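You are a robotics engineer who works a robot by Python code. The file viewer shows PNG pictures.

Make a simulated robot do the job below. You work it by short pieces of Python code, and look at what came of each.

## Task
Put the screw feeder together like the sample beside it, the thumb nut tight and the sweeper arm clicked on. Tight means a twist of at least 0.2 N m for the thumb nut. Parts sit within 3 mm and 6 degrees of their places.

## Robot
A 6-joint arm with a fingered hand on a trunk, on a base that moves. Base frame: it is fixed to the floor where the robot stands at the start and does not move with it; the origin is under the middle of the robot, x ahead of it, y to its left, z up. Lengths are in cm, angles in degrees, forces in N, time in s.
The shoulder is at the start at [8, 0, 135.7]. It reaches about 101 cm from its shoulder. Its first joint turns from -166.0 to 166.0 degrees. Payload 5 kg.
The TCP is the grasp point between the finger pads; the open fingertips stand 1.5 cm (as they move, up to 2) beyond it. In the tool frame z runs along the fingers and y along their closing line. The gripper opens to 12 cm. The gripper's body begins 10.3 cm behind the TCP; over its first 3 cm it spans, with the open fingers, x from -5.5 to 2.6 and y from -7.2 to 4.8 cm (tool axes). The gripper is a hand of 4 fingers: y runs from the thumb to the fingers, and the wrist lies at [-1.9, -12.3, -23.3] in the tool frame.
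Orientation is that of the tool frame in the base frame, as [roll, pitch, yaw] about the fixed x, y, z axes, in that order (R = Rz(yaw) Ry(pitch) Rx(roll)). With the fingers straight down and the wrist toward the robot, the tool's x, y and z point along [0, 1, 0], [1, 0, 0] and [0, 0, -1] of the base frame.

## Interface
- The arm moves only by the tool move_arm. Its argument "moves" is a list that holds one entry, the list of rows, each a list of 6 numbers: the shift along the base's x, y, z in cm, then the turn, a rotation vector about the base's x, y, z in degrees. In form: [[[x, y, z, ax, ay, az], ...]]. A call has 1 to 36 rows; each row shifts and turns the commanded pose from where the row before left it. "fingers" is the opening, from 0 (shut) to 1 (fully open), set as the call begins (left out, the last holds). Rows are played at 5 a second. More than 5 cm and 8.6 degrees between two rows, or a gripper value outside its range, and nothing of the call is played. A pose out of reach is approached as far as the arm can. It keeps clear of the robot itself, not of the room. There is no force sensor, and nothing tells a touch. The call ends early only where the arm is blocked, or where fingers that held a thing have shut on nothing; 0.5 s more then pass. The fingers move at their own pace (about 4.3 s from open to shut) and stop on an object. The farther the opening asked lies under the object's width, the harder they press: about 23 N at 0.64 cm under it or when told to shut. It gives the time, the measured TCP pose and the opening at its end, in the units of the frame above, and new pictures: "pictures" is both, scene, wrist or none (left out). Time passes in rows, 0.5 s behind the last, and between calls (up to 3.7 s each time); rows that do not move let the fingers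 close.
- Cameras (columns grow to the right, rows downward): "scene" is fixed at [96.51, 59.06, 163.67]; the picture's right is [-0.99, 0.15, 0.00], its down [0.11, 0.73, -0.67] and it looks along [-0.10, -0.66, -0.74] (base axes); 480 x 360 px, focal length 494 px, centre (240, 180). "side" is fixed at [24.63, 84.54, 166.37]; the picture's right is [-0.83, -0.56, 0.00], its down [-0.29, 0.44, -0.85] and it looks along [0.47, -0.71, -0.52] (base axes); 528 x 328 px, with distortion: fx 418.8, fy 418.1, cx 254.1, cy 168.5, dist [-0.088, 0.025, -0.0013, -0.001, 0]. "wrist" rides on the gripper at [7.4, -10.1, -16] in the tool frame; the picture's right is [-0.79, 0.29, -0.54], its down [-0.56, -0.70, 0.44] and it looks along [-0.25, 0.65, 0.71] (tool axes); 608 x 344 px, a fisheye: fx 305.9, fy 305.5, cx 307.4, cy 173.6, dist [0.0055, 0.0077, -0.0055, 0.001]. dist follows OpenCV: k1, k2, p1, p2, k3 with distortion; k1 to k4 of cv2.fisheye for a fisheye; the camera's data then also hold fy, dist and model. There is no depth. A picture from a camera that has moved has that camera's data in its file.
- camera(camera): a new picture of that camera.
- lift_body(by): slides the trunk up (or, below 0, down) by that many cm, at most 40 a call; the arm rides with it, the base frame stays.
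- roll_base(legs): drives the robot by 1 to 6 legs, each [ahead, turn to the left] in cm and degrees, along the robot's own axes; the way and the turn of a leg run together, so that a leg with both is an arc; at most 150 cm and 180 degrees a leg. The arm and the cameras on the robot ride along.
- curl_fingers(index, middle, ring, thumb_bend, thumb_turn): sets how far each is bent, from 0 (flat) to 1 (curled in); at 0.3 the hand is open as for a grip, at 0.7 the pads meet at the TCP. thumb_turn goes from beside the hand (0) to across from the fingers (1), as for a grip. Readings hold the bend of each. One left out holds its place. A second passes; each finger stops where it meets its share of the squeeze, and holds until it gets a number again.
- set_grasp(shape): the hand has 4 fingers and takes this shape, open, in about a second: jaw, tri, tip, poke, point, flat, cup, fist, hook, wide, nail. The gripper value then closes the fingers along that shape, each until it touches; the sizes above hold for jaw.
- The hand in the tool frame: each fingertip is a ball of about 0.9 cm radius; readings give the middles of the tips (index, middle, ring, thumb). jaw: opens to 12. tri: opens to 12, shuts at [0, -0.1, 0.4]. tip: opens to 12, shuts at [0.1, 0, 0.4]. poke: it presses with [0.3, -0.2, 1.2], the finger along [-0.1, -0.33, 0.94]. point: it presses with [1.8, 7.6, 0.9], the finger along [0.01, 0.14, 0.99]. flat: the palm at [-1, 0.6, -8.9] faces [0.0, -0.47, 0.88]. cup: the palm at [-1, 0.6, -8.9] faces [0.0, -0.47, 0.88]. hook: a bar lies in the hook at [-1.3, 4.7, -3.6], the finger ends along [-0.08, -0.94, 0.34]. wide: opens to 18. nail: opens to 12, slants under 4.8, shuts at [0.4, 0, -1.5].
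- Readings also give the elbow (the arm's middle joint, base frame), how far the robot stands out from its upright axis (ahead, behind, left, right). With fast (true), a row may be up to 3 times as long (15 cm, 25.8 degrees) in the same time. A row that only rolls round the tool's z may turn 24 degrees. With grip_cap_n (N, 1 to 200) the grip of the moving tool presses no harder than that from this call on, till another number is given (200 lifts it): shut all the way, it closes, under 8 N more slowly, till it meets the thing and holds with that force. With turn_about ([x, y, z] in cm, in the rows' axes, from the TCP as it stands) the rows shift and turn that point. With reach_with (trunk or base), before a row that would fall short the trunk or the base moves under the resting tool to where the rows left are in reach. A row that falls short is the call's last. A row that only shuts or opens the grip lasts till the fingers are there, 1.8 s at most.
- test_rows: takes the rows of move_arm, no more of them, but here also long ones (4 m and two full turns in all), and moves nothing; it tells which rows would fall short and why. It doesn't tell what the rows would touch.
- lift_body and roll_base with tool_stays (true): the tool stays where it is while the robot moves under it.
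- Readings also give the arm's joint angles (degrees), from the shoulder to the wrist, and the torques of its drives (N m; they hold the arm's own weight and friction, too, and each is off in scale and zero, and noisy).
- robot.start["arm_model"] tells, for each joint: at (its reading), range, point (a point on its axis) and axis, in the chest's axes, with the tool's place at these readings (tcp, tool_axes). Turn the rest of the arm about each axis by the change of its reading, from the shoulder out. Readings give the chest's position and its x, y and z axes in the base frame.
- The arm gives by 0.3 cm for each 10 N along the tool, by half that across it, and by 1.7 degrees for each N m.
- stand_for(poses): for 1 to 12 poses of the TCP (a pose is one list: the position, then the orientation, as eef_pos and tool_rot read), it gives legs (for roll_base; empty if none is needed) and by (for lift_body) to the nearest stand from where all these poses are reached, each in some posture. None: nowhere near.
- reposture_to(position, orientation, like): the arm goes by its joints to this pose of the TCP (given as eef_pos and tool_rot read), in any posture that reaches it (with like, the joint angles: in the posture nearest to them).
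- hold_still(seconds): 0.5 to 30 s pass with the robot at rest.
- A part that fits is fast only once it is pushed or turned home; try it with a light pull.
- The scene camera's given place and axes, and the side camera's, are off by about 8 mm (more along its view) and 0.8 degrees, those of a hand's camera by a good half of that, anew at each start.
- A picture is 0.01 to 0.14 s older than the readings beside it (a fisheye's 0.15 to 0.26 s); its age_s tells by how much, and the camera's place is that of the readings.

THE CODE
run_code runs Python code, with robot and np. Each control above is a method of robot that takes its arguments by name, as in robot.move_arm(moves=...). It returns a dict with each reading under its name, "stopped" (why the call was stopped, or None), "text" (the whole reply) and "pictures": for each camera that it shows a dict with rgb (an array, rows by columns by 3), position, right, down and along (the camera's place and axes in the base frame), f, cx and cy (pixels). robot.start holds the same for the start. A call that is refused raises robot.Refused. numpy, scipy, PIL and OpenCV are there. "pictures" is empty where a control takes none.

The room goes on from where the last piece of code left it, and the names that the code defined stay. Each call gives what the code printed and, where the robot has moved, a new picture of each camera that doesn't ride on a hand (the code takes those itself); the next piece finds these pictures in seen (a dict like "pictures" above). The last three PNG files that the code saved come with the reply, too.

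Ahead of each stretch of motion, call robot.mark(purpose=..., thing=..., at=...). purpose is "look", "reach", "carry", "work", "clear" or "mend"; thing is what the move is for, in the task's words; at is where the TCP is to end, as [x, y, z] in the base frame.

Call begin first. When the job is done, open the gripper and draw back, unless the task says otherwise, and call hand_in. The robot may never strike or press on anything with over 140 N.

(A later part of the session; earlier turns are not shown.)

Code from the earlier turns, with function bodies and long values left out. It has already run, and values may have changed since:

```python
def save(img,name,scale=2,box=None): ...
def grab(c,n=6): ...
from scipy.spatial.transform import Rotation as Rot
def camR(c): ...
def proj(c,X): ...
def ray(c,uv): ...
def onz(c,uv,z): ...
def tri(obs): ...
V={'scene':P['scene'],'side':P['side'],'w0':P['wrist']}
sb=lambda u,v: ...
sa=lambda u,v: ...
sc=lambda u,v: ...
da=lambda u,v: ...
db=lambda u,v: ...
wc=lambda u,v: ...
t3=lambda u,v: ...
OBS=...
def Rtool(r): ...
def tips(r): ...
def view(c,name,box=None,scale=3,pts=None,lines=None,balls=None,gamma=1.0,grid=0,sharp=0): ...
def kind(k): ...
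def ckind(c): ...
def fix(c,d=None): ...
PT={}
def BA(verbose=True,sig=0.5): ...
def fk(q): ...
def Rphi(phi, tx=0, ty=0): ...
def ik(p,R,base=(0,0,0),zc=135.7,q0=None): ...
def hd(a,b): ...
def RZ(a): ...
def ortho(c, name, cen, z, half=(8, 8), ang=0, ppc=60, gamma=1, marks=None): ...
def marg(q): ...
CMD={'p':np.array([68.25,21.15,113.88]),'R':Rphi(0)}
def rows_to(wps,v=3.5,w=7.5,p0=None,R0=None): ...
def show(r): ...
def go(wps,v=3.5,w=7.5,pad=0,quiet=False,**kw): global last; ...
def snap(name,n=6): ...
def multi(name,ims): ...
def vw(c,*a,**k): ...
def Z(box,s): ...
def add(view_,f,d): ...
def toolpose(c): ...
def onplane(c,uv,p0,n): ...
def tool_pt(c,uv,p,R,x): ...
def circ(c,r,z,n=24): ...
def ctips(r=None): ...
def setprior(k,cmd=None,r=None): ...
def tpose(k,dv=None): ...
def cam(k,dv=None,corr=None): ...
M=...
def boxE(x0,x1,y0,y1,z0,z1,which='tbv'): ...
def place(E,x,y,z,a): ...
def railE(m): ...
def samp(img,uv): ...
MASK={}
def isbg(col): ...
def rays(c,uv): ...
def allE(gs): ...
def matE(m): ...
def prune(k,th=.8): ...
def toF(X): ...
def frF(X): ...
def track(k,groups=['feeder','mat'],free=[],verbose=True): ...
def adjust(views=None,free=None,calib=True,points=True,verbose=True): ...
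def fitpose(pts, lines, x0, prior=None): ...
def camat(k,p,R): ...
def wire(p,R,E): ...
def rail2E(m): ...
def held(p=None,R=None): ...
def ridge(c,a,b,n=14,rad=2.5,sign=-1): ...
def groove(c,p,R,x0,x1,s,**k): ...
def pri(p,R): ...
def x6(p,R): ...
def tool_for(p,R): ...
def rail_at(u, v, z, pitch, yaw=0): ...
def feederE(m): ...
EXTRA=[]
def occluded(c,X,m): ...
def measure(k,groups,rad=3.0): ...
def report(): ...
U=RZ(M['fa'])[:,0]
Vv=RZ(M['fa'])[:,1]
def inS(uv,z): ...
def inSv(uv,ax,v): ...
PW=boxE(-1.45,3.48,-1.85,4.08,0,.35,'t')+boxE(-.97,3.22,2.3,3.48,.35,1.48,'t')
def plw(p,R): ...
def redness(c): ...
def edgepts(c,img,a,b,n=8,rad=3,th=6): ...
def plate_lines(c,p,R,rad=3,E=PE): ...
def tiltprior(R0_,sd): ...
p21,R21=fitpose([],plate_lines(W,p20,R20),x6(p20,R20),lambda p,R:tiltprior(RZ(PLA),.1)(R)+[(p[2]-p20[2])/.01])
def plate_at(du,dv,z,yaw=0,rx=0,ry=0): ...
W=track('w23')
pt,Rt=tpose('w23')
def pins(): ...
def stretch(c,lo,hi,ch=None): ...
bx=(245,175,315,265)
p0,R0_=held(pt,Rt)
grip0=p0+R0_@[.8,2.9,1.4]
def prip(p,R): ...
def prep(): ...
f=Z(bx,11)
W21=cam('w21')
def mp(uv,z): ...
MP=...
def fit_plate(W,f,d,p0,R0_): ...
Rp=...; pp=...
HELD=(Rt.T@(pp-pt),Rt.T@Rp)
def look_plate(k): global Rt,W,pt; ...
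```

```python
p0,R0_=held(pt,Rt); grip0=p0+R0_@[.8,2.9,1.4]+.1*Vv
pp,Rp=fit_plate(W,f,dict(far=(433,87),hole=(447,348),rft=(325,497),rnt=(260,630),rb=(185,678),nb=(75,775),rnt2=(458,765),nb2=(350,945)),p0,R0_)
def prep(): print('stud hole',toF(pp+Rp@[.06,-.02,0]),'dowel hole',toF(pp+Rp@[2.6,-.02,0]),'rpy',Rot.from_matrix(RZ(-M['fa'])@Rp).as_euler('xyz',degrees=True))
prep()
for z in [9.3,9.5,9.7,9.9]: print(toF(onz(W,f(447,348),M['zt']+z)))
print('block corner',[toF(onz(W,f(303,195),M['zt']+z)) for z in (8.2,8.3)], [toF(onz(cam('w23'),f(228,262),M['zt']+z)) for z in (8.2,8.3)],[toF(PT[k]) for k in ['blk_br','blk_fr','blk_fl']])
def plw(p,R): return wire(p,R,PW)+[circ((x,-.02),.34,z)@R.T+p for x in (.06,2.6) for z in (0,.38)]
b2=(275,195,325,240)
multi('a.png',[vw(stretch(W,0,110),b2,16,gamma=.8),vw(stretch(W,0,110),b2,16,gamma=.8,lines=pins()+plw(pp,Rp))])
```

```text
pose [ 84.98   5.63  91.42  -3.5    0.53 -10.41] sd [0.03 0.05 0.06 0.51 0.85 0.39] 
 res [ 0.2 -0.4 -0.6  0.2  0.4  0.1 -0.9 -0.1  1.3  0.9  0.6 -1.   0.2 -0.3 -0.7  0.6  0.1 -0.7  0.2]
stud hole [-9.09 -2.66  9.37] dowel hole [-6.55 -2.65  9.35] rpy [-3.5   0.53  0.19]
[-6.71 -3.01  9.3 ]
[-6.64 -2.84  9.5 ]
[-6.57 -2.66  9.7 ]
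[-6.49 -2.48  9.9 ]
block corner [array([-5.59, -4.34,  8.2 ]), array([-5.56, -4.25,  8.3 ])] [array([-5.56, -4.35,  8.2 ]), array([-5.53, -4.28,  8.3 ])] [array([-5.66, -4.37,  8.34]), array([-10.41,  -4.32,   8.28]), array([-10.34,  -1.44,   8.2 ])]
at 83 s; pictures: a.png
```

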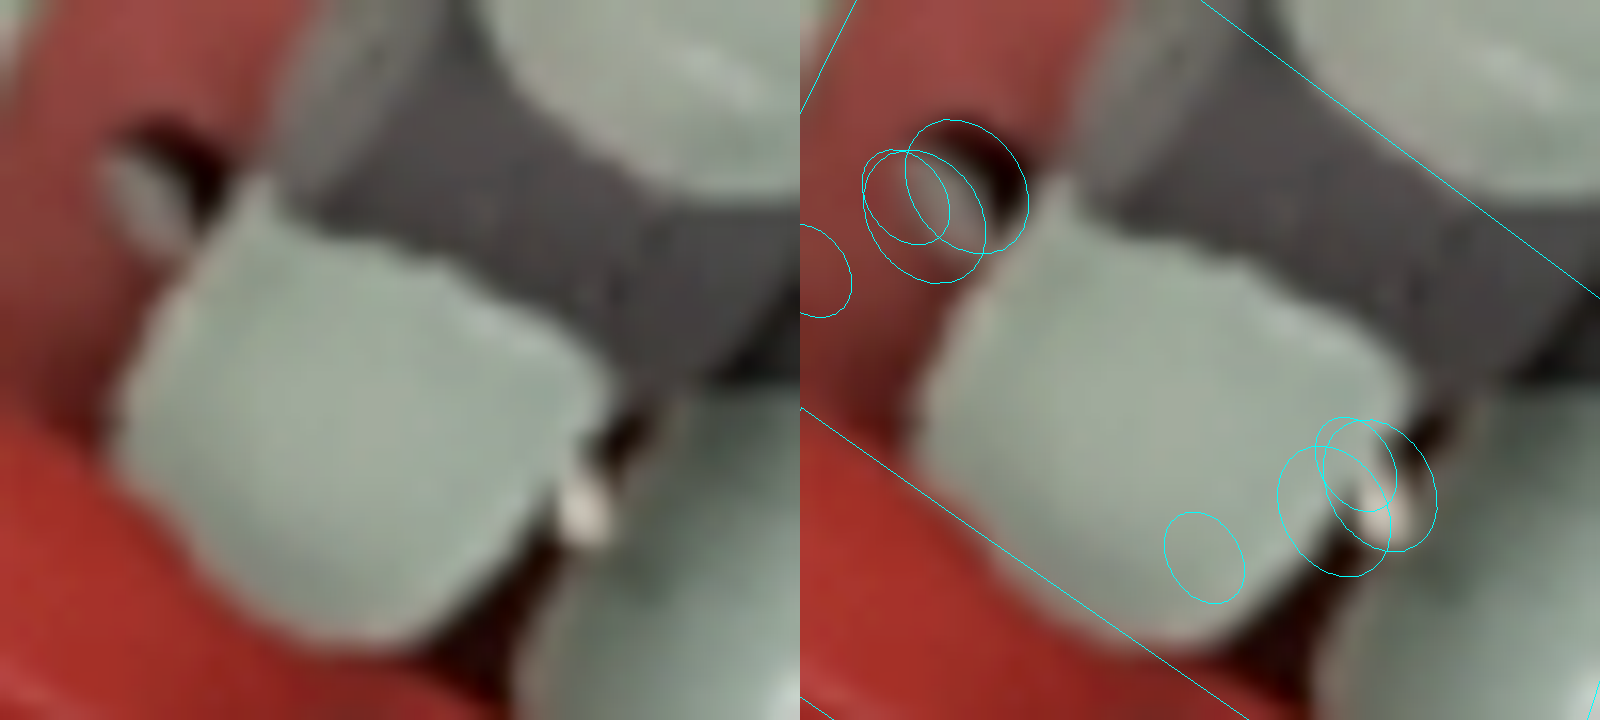

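```python
STUD=np.array([-9.02,-2.9]); HELD1=HELD
HELD=(Rt.T@(pp-pt),Rt.T@Rp); CMD['p']=pt.copy(); CMD['R']=Rt.copy()
sh=.05*U-.24*Vv
r=go([(CMD['p']+.3*sh+[0,0,.3],None,.4),(CMD['p']+sh+[0,0,.25],None,.3),(CMD['p']+sh+[0,0,-.3],None,.2)],pad=2)
look_plate('w25')
```

```text
t 84.7 stopped None cmd [86.57  7.99 92.98] err [ 0.12 -0.02  0.09] rot err [ 0.18 -0.04  0.03] w 0.45
  q [21.1, 6.7, 0.0, 93.9, -43.2, -98.2, 78.7] tq [1.44, 10.56, -0.11, 7.32, -1.68, 0.29, -0.2] chest [37.85, 29.03, 152.56]
  tips [[0.8, 1.16, 0.46], [-1.49, 1.06, 0.36], [-3.6, 0.57, 0.04], [0.0, -1.54, 0.39]] bend [0.68, 0.69, 0.71, 0.68, 1.0]
w25 cam in cmd tool [  7.34  -9.98 -16.18] in read tool [  7.23 -10.04 -16.06]
  w25 116 edge rms 0.15 [ 0.01  0.01 -0.08 -0.03  0.07 -0.04]
  true-cmd [ 0.02 -0.02 -0.  ] [ 0.05  0.07 -0.06]
rigid: stud hole [-9.03 -2.91  9.07]
at 85 s; pictures: scene, side, a.png
```

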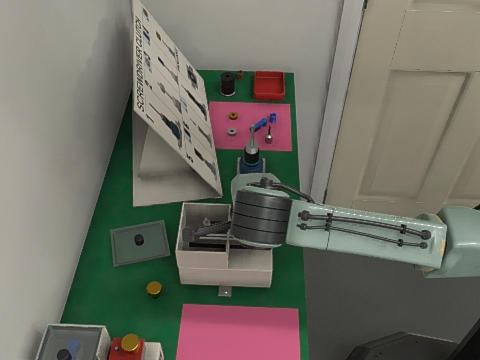

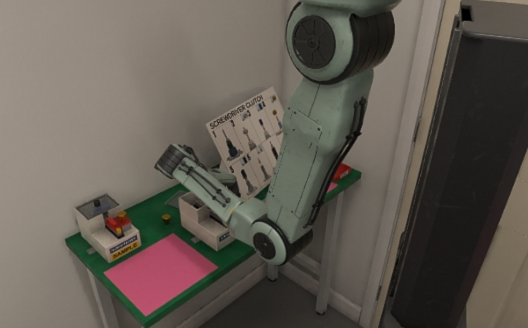

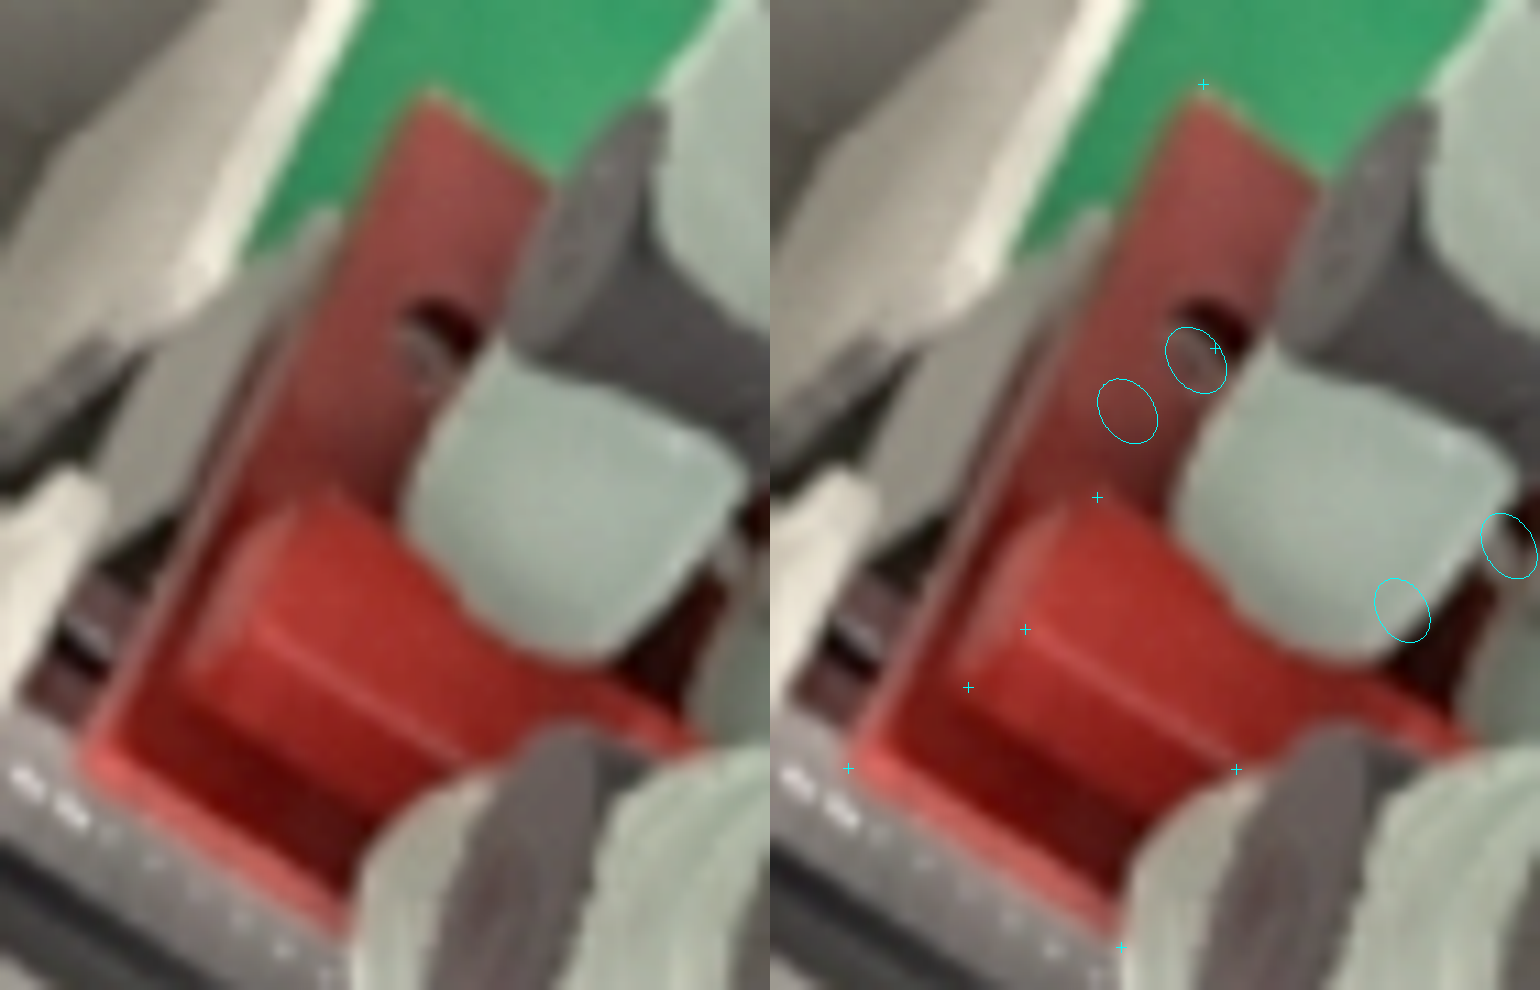

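```python
CMD['p']=pt.copy(); CMD['R']=Rt.copy()
r=go([plate_at(-.06,.02,8.7,rx=-1.5)+(.25,),plate_at(-.06,.02,8.3)+(.2,)],pad=2,w=2)
look_plate('w26')
```

```text
t 86.0 stopped None cmd [86.56  7.87 92.39] err [-0.06  0.04  0.11] rot err [-0.23 -0.2   0.09] w 0.45
  q [23.0, 6.3, 0.0, 94.8, -39.7, -97.2, 78.0] tq [1.66, 10.9, 0.55, 6.94, -1.57, 0.21, -0.25] chest [37.86, 29.03, 152.56]
  tips [[0.8, 1.16, 0.46], [-1.49, 1.06, 0.36], [-3.6, 0.57, 0.04], [0.0, -1.54, 0.39]] bend [0.68, 0.69, 0.71, 0.68, 1.0]
w26 cam in cmd tool [  7.17 -10.11 -16.18] in read tool [  7.31 -10.02 -16.08]
  w26 121 edge rms 0.13 [ 0.01 -0.03 -0.05 -0.02  0.04  0.01]
  true-cmd [-0.05 -0.02  0.03] [-0.15 -0.07  0.05]
rigid: stud hole [-9.06 -2.93  8.34]
at 86 s; pictures: scene, side, a.png
```

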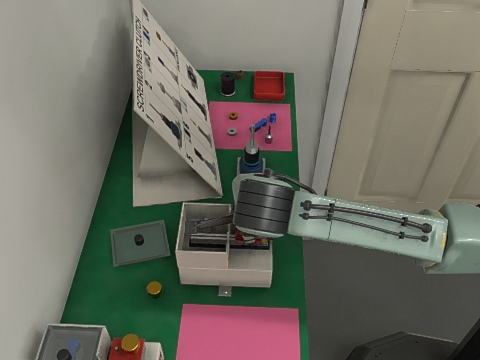

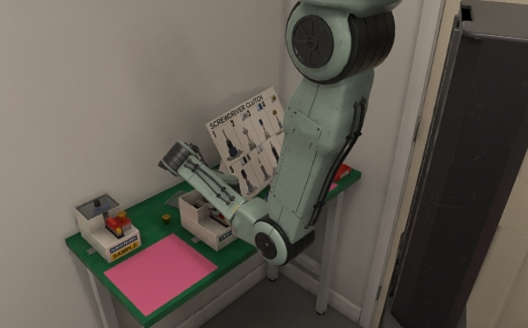

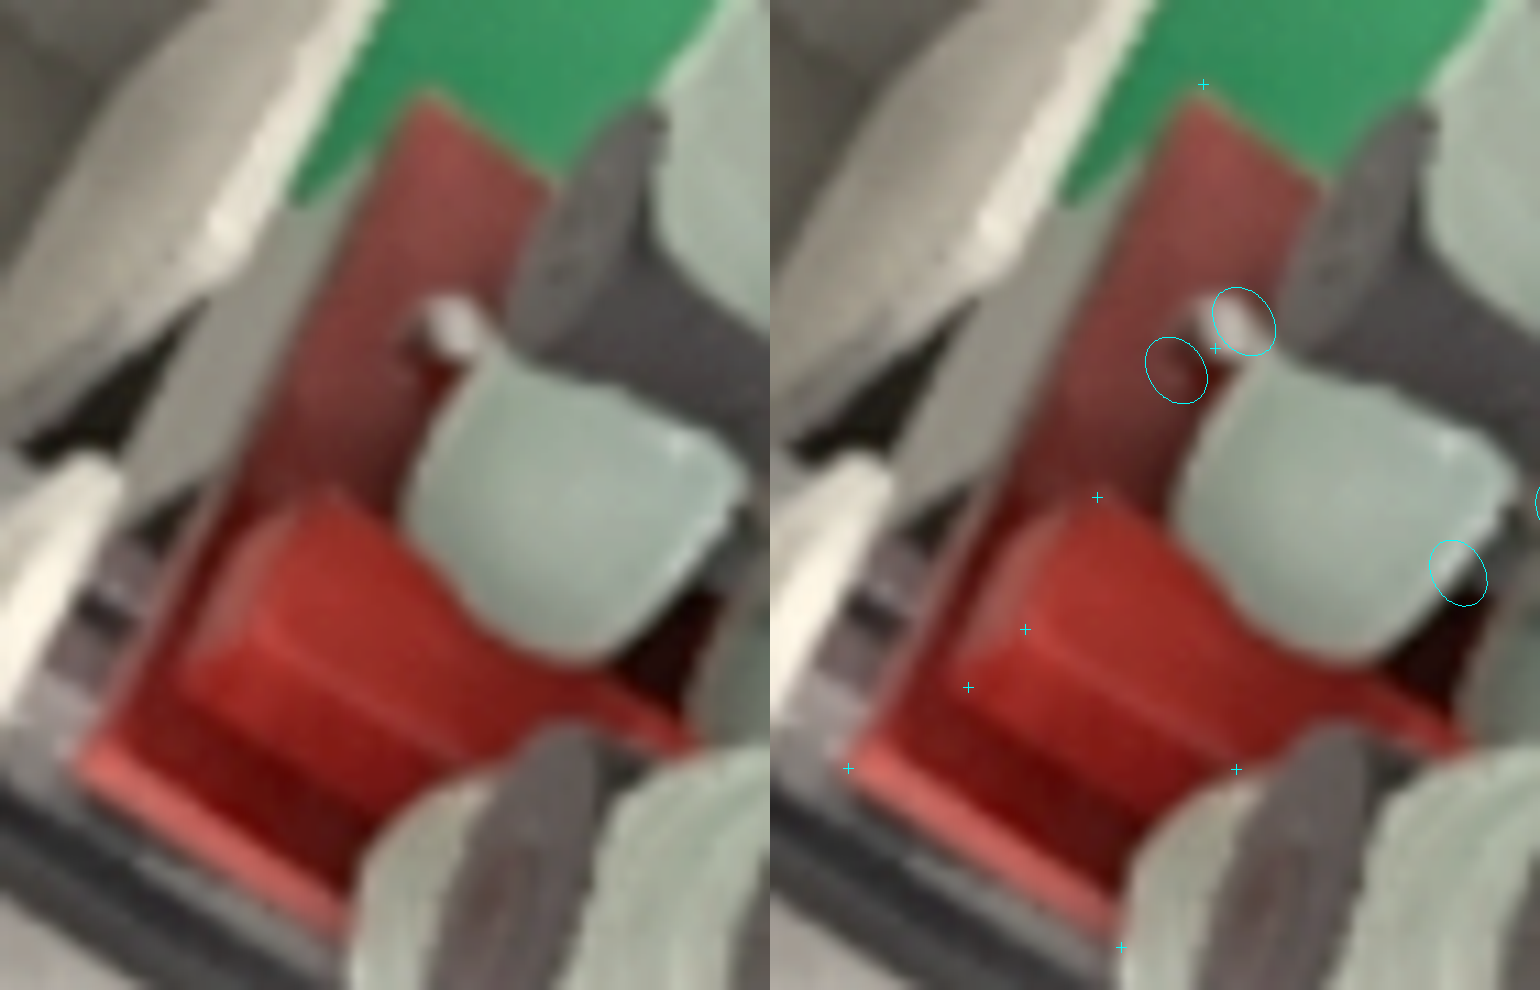

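```python
add('w26',f,{'dowel':(460,326)})
CMD['p']=pt.copy(); CMD['R']=Rt.copy()
r=go([(CMD['p']+[0,0,-.16],None,.2)],quiet=True)
robot.mark(purpose='clear',thing='red hold-down plate',at=list(CMD['p']+[0,0,4.5]))
r=go([],pad=1,fingers=.15)
NUT=PT['nut'].copy()
robot.mark(purpose='reach',thing='thumb nut',at=[NUT[0],NUT[1],84.9])
r=go([(CMD['p']+[0,0,1.2],None,.7),(CMD['p']+[0,0,3.8],None,2.7),([92,11,97.5],Rphi(-75,-2))],pad=1)
snap('w27',6); EXTRA.append((-10.6,-5.4,-4.9,1.4,8,10)); W27=track('w27')
r=go([([101,14.5,97],Rphi(-38,-2)),([NUT[0]-.3,NUT[1]+.6,94.5],Rphi(-30,-2))],quiet=True)
last=robot.set_grasp(shape='tri'); show(last)
r=go([([NUT[0],NUT[1],89],None,.55)],pad=2,fingers=.36)
snap('w28',6); W=track('w28',['mat']); V['scene28']=grab('scene',2); V['side28']=grab('side',2)
def nutw(p,R=np.eye(3)): return [circ((0,0),r_,z)@R.T+p for r_,z in [(1.35,2.75),(1.35,1.68),(.75,0)]]
N0=np.array([NUT[0],NUT[1],M['zt']])
view(W,'a.png',scale=2.5,gamma=.7,lines=nutw(N0)+allE(['mat']),balls=[(x,.9) for x in ctips()])
view(W27,'b.png',scale=2.5,gamma=.7)
for ph in [70,60,50,40,-110,-125,-140,-160,-180]:
    print(ph,np.round(ik(frF([-9,-2.9,12]),Rphi(ph,-2),(37.85,29.03,10.27),152.56,q0=[40,10,0,90,np.sign(ph+30)*30,-90,-ph*.7-20])[0]))
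```

```text
t 87.9 stopped None cmd [86.5   7.85 92.27] err [-0.09  0.09  0.12] rot err [0.05 0.06 0.04] w 1.92
  q [22.9, 6.3, 0.0, 94.6, -39.7, -97.2, 78.2] tq [1.16, 10.46, -0.25, 7.04, -1.58, 0.6, -0.1] chest [37.96, 29.02, 152.67]
  tips [[0.79, 1.79, 0.5], [-1.49, 1.7, 0.4], [-3.62, 1.78, 0.05], [0.0, -1.86, 0.32]] bend [0.64, 0.65, 0.64, 0.63, 1.0]
t 89.9 stopped None cmd [92.  11.  97.5] err [0.08 0.25 0.09] rot err [0.17 0.15 0.1 ] w 1.95
  q [20.3, 6.3, 0.0, 103.5, -34.7, -91.0, 58.5] tq [2.28, 10.21, 0.88, 7.19, -1.17, 0.82, -0.21] chest [38.0, 28.99, 152.67]
  tips [[0.79, 1.79, 0.5], [-1.39, 1.85, 0.52], [-3.62, 1.78, 0.05], [0.0, -1.86, 0.32]] bend [0.64, 0.63, 0.64, 0.63, 1.0]
w27 cam in cmd tool [  7.36 -10.11 -16.07] in read tool [  7.21  -9.94 -15.95]
  w27 120 edge rms 0.17 [ 0.01  0.02 -0.05  0.    0.    0.05]
  true-cmd [-0.01  0.1  -0.  ] [0.07 0.15 0.03]
t 92.7 stopped None cmd [104.25  13.37  94.5 ] err [0.   0.14 0.13] rot err [ 0.01  0.22 -0.  ] w 11.25
  q [25.0, 14.2, 0.0, 88.0, -10.6, -65.0, 16.5] tq [1.47, 14.08, 0.26, 8.36, -0.25, 1.46, -0.25] chest [38.09, 29.1, 152.49]
  tips [[1.11, 6.74, 0.43], [-1.11, 6.75, 0.47], [-3.29, -0.77, -6.22], [-0.04, -6.84, 0.29]] bend [0.32, 0.31, 0.93, 0.34, 0.97]
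t 95.7 stopped None cmd [104.55  12.77  89.  ] err [0.03 0.16 0.08] rot err [ 0.11  0.4  -0.2 ] w 4.43
  q [25.5, 14.7, 0.0, 78.2, -11.2, -55.8, 18.0] tq [1.29, 14.09, 0.41, 8.1, -0.24, 1.29, -0.16] chest [38.09, 29.1, 152.49]
  tips [[1.11, 3.16, 0.5], [-1.1, 3.02, 0.47], [-3.31, -0.85, -6.44], [-0.01, -3.21, 0.31]] bend [0.55, 0.56, 0.95, 0.55, 1.0]
w28 cam in cmd tool [  7.43 -10.02 -16.26] in read tool [  7.21 -10.1  -16.12]
  w28 32 edge rms 0.1 [-0.01  0.13 -0.04  0.01 -0.    0.03]
  true-cmd [-0.02  0.18  0.04] [ 0.07  0.25 -0.08]
70 [  56.   22.    0.   76.   38. -112. -106.]
60 [  58.   19.    0.   81.   39. -108.  -98.]
50 [  59.   16.    0.   85.   40. -104.  -90.]
40 [ 59.  12.   0.  90.  40. -99. -82.]
-110 [  26.    8.    0.   95.  -40. -103.   85.]
-125 [  27.   13.    0.   88.  -40. -111.   97.]
-140 [  28.   18.    0.   81.  -37. -118.  110.]
-160 [  30.   24.    0.   72.  -29. -124.  129.]
-180 [  34.   29.    0.   64.  -19. -128.  149.]
at 96 s; pictures: scene, side, a.png, b.png
```

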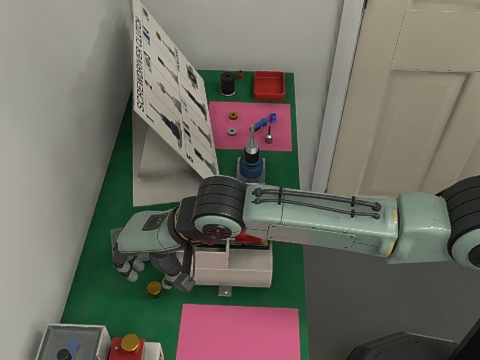

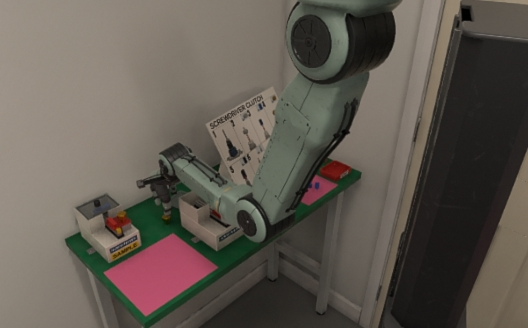

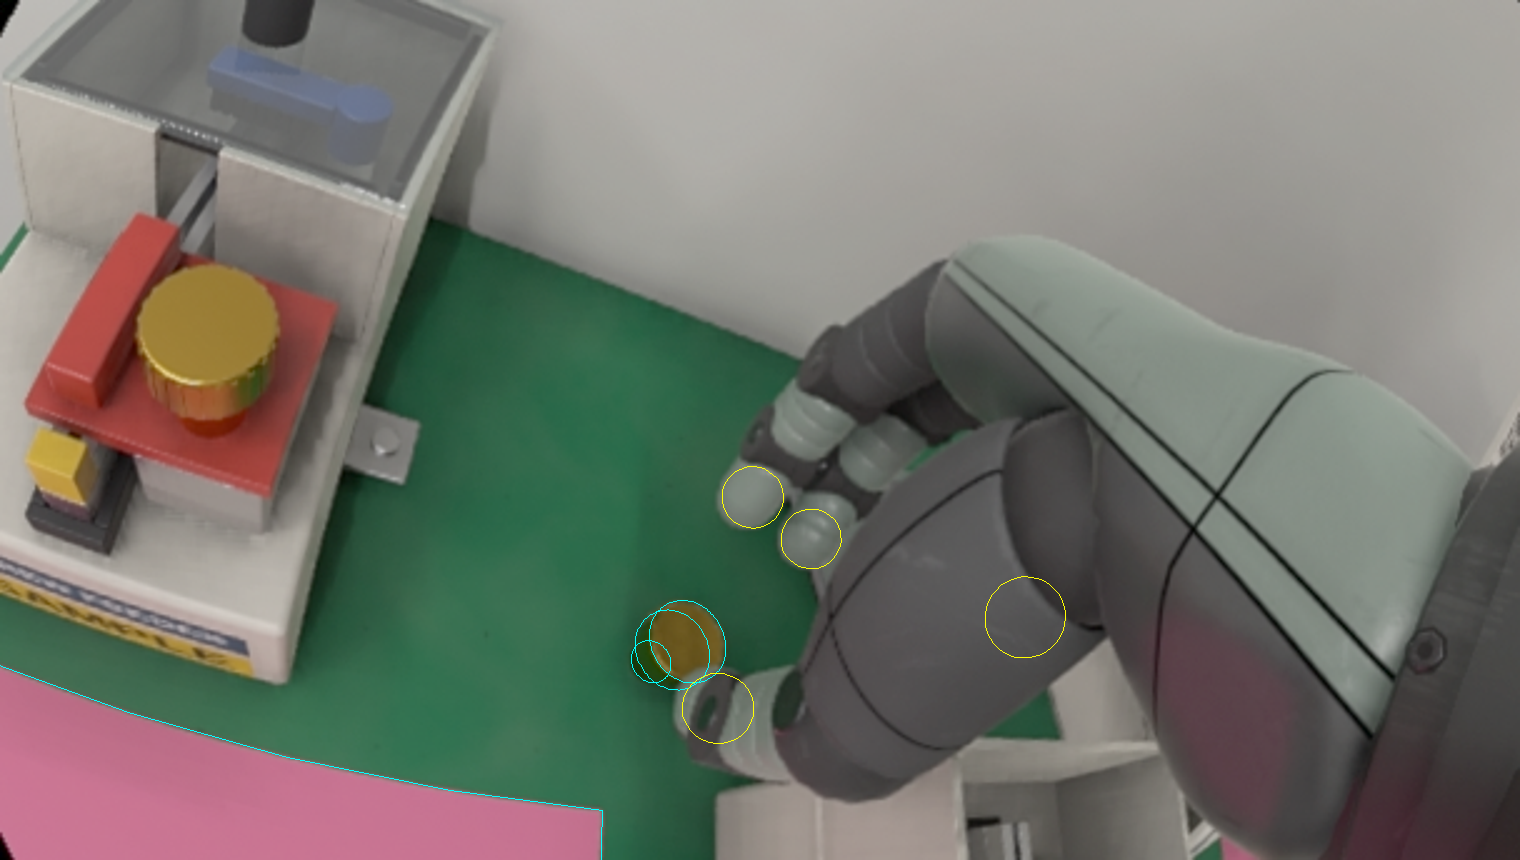

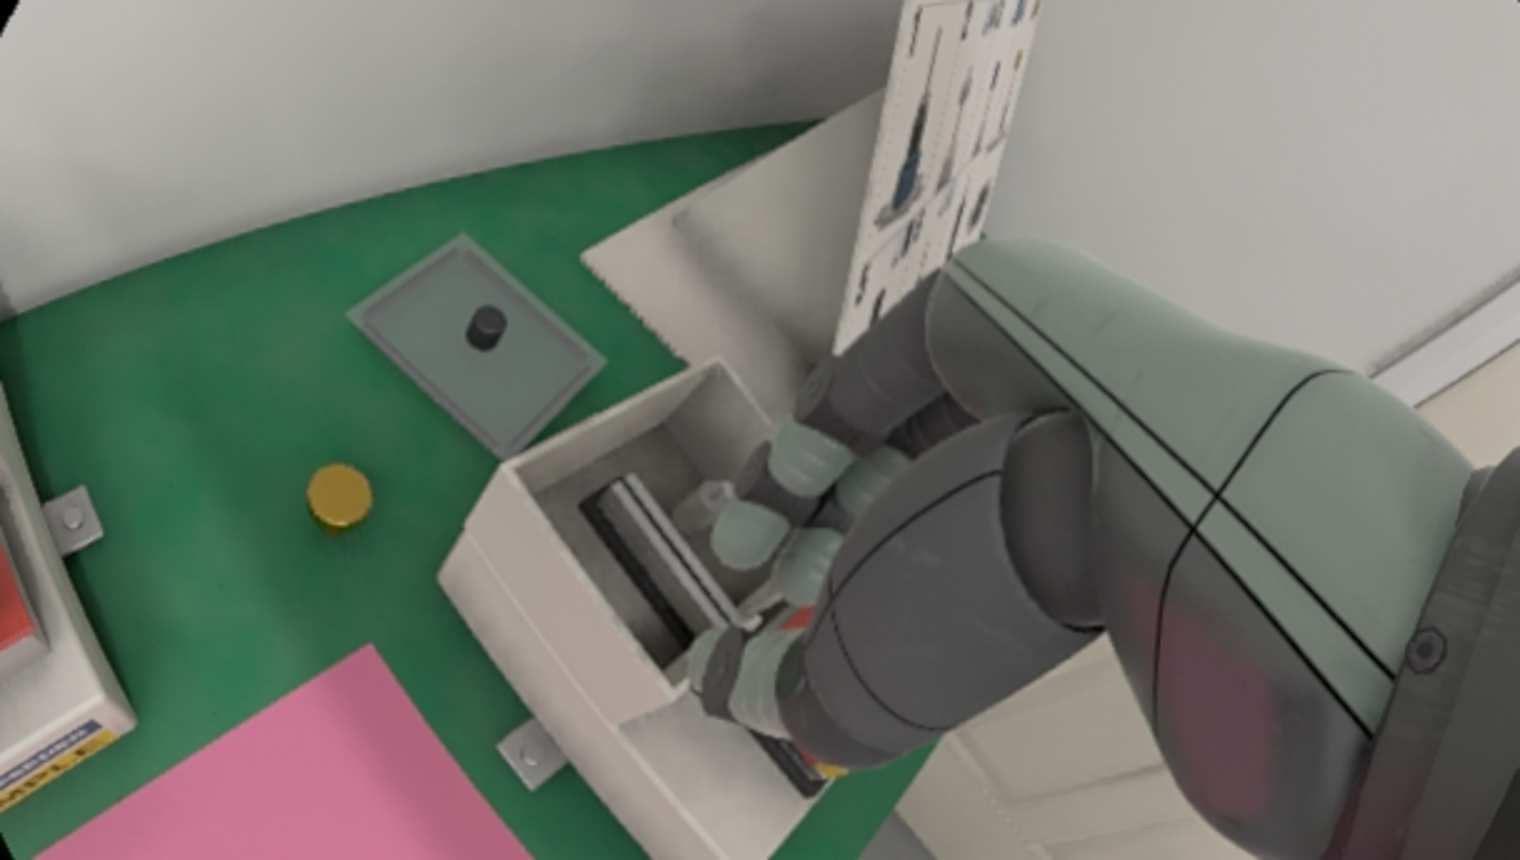

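```python
f25=Z((0,0),2.5)
add('w23',f25,{'nut':(80.5,592),'knob':(186,293),'lid1':(342,291),'lid2':(134,199),'lid3':(24,355)}); add('w27',f25,{'nut':(340,495),'knob':(489,321),'lid1':(607,362),'lid2':(463,233),'lid3':(345,315),'m_br':(372,643)}); add('w28',f25,{'nut':(688,641),'snut':(208,324),'m_br':(602,810)})
for k in ['nut','knob','lid1','lid2','lid3']:
    PT[k],e=tri([(cam(c),np.array(uv)) for c,uv in OBS[k].items()]); print(k,PT[k],e)
NUT=PT['nut'].copy(); N0=np.array([NUT[0],NUT[1],M['zt']]); NH=NUT[2]-M['zt']
pt,Rt=tpose('w28'); CMD['p']=pt.copy(); CMD['R']=Rt.copy()
RG_=Rphi(-30,-2.4); G=NUT+[0,0,0.0]-0.12*RG_[:,1]
r=go([(G+[0,0,1.2],RG_,1.5),(G,RG_,.6)],pad=1)
snap('w29',4); W29=track('w29',['mat'])
r=go([],pad=3,fingers=0,grip_cap_n=12)
snap('w30',6); W=track('w30',['mat'])
bn=(250,190,340,290)
multi('a.png',[vw(c,bn,9,gamma=.6,lines=nutw(N0)) for c in (W29,W)])
```

```text
nut [104.57  12.73  84.7 ] [-0.14  0.15 -0.1   0.09  0.24 -0.12 -0.22  0.23  0.09 -0.27  0.02  0.14]
knob [107.44   0.78  84.12] [-0.14  0.1  -0.43 -0.07  0.04  0.64  0.58 -0.6 ]
lid1 [102.35  -4.09  82.69] [-0.09  0.3  -0.1  -0.03 -0.59  0.   -0.43 -0.31  0.47  0.41  0.11 -0.53 -0.47 -0.07  0.45 -0.06]
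lid2 [113.2   -2.92  82.83] [ 0.27 -0.37  0.36 -0.2  -0.21 -0.48 -0.39 -0.32  0.42  0.63 -0.15 -0.21 -0.38 -0.33 -0.04  0.3   0.54 -0.08]
lid3 [112.46   5.8   82.5 ] [-0.18  0.14 -0.36 -0.12  0.1   0.51  0.47 -0.52]
t 97.1 stopped None cmd [104.47  12.79  84.7 ] err [-0.01  0.04 -0.04] rot err [ 0.26 -0.15 -0.  ] w 4.4
  q [25.9, 15.1, 0.0, 69.8, -12.3, -46.9, 19.9] tq [1.78, 13.99, 0.38, 8.04, -0.36, 1.36, -0.18] chest [38.1, 29.11, 152.49]
  tips [[1.11, 3.16, 0.5], [-1.1, 3.02, 0.47], [-3.31, -0.85, -6.44], [-0.01, -3.21, 0.31]] bend [0.55, 0.56, 0.95, 0.55, 1.0]
w29 cam in cmd tool [  7.27 -10.13 -15.82] in read tool [  7.32 -10.11 -15.82]
  w29 28 edge rms 0.12 [ 0.01 -0.2   0.05  0.    0.01 -0.02]
  true-cmd [ 0.01 -0.21 -0.02] [ 0.13 -0.14 -0.03]
t 99.6 stopped None cmd [104.47  12.79  84.7 ] err [-0.02  0.05 -0.02] rot err [ 0.21 -0.24  0.1 ] w 1.81
  q [25.9, 15.1, 0.0, 69.8, -12.2, -47.0, 19.9] tq [1.51, 14.5, 0.17, 7.15, -0.29, 1.4, -0.27] chest [38.09, 29.11, 152.49]
  tips [[1.05, 1.56, 0.5], [-1.1, 1.58, 0.37], [-3.23, -0.69, -7.42], [-0.04, -2.09, 0.32]] bend [0.65, 0.66, 1.0, 0.63, 1.0]
w30 cam in cmd tool [  7.28 -10.16 -15.84] in read tool [  7.34 -10.08 -15.84]
  w30 29 edge rms 0.1 [ 0.01 -0.04  0.02  0.01  0.   -0.05]
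  true-cmd [-0.   -0.04 -0.04] [ 0.12 -0.18 -0.03]
at 100 s; pictures: scene, side, a.png
```

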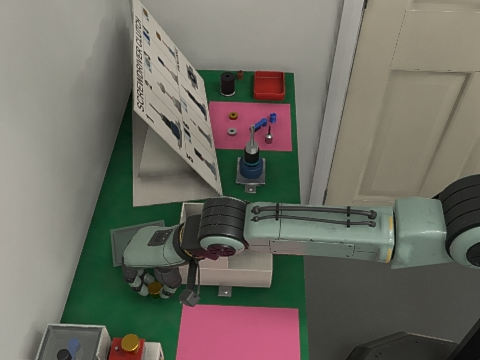

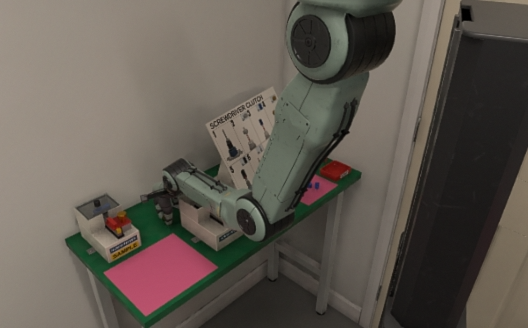

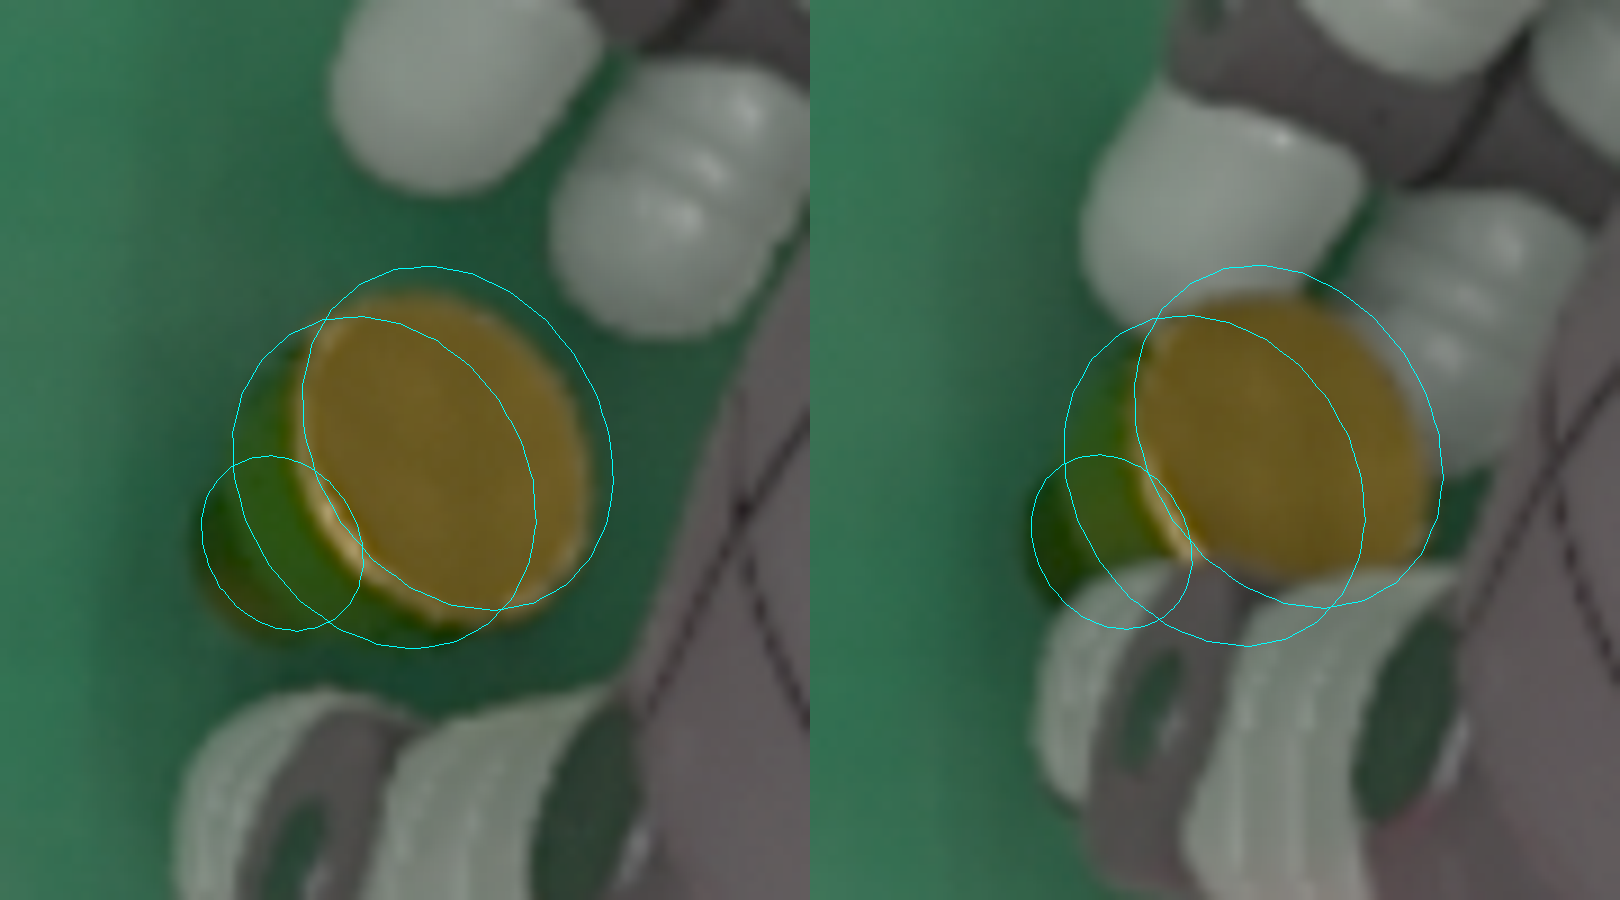

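```python
fn=Z(bn,9); NH=2.65
pt,Rt=tpose('w30'); top=onz(W,fn(1277-810,459),M['zt']+NH); print(top,Rt.T@(top-pt))
HELD=(Rt.T@(top-[0,0,NH]-pt),Rt.T@RZ(-30))
def nutw(p,R=np.eye(3)): return [circ((0,0),r_,z)@R.T+p for r_,z in [(1.33,NH),(1.35,1.6),(.8,0)]]
STUD=np.array([-9.01,-2.9])
def nut_at(z,phi,du=0,dv=0): return tool_for(frF([STUD[0]+du,STUD[1]+dv,z]),RZ(phi))
p,R=nut_at(10.5,60)
robot.mark(purpose='carry',thing='thumb nut',at=list(nut_at(9.2,60)[0]))
r=go([(CMD['p']+[0,0,1.5],None,.8),(CMD['p']+[0,0,10],None,3),([101,11.5,97.7],RZ(-76)@R),([88,6.3,97.7],RZ(-22)@R),(p+[0,0,1.2],R),(p,R,.6)],pad=2)
HANDPOLY=np.array([(608,175),(535,140),(415,88),(378,92),(315,150),(283,205),(262,240),(268,296),(340,320),(400,300),(470,344),(608,344)],np.float32)
def pins(): return [frF(circ((STUD[0],STUD[1]),.25,z)) for z in (9.42,8.6)]
snap('w31',8); W=track('w31'); V['scene31']=grab('scene',2); V['side31']=grab('side',2)
pt,Rt=tpose('w31'); L=nutw(*held(pt,Rt))+pins()
view(W,'a.png',scale=2.5,gamma=.7,lines=allE(['feeder','mat'])[:-20])
bn2=(225,200,330,300)
multi('b.png',[vw(W,bn2,7.5,gamma=.6),vw(W,bn2,7.5,gamma=.6,lines=L)])
multi('c.png',[vw(cam('scene31'),(225,185,290,250),11,gamma=.7,lines=L),vw(cam('side31'),(205,180,255,230),14,gamma=.6,lines=L)])
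```

```text
[104.4   12.85  84.7 ] [ 0.05 -0.1  -0.05]
t 104.1 stopped None cmd [85.16  5.41 95.15] err [ 0.09 -0.1   0.04] rot err [ 0.2   0.12 -0.07] w 1.66
  q [57.9, 19.2, 0.0, 81.4, 40.1, -109.5, -96.6] tq [1.51, 14.46, 0.8, 6.74, 1.47, -0.27, -0.12] chest [38.1, 29.08, 152.49]
  tips [[1.05, 1.56, 0.5], [-1.1, 1.58, 0.37], [-3.35, -0.56, -7.84], [0.04, -2.02, 0.29]] bend [0.65, 0.66, 1.0, 0.63, 1.0]
w31 cam in cmd tool [  7.2  -10.3  -15.95] in read tool [  7.37 -10.24 -15.91]
  w31 177 edge rms 0.21 [ 0.05 -0.08  0.02  0.37 -0.13  0.09]
  true-cmd [ 0.1  -0.18  0.01] [ 0.52 -0.08  0.01]
at 104 s; pictures: scene, side, a.png, b.png, c.png
```

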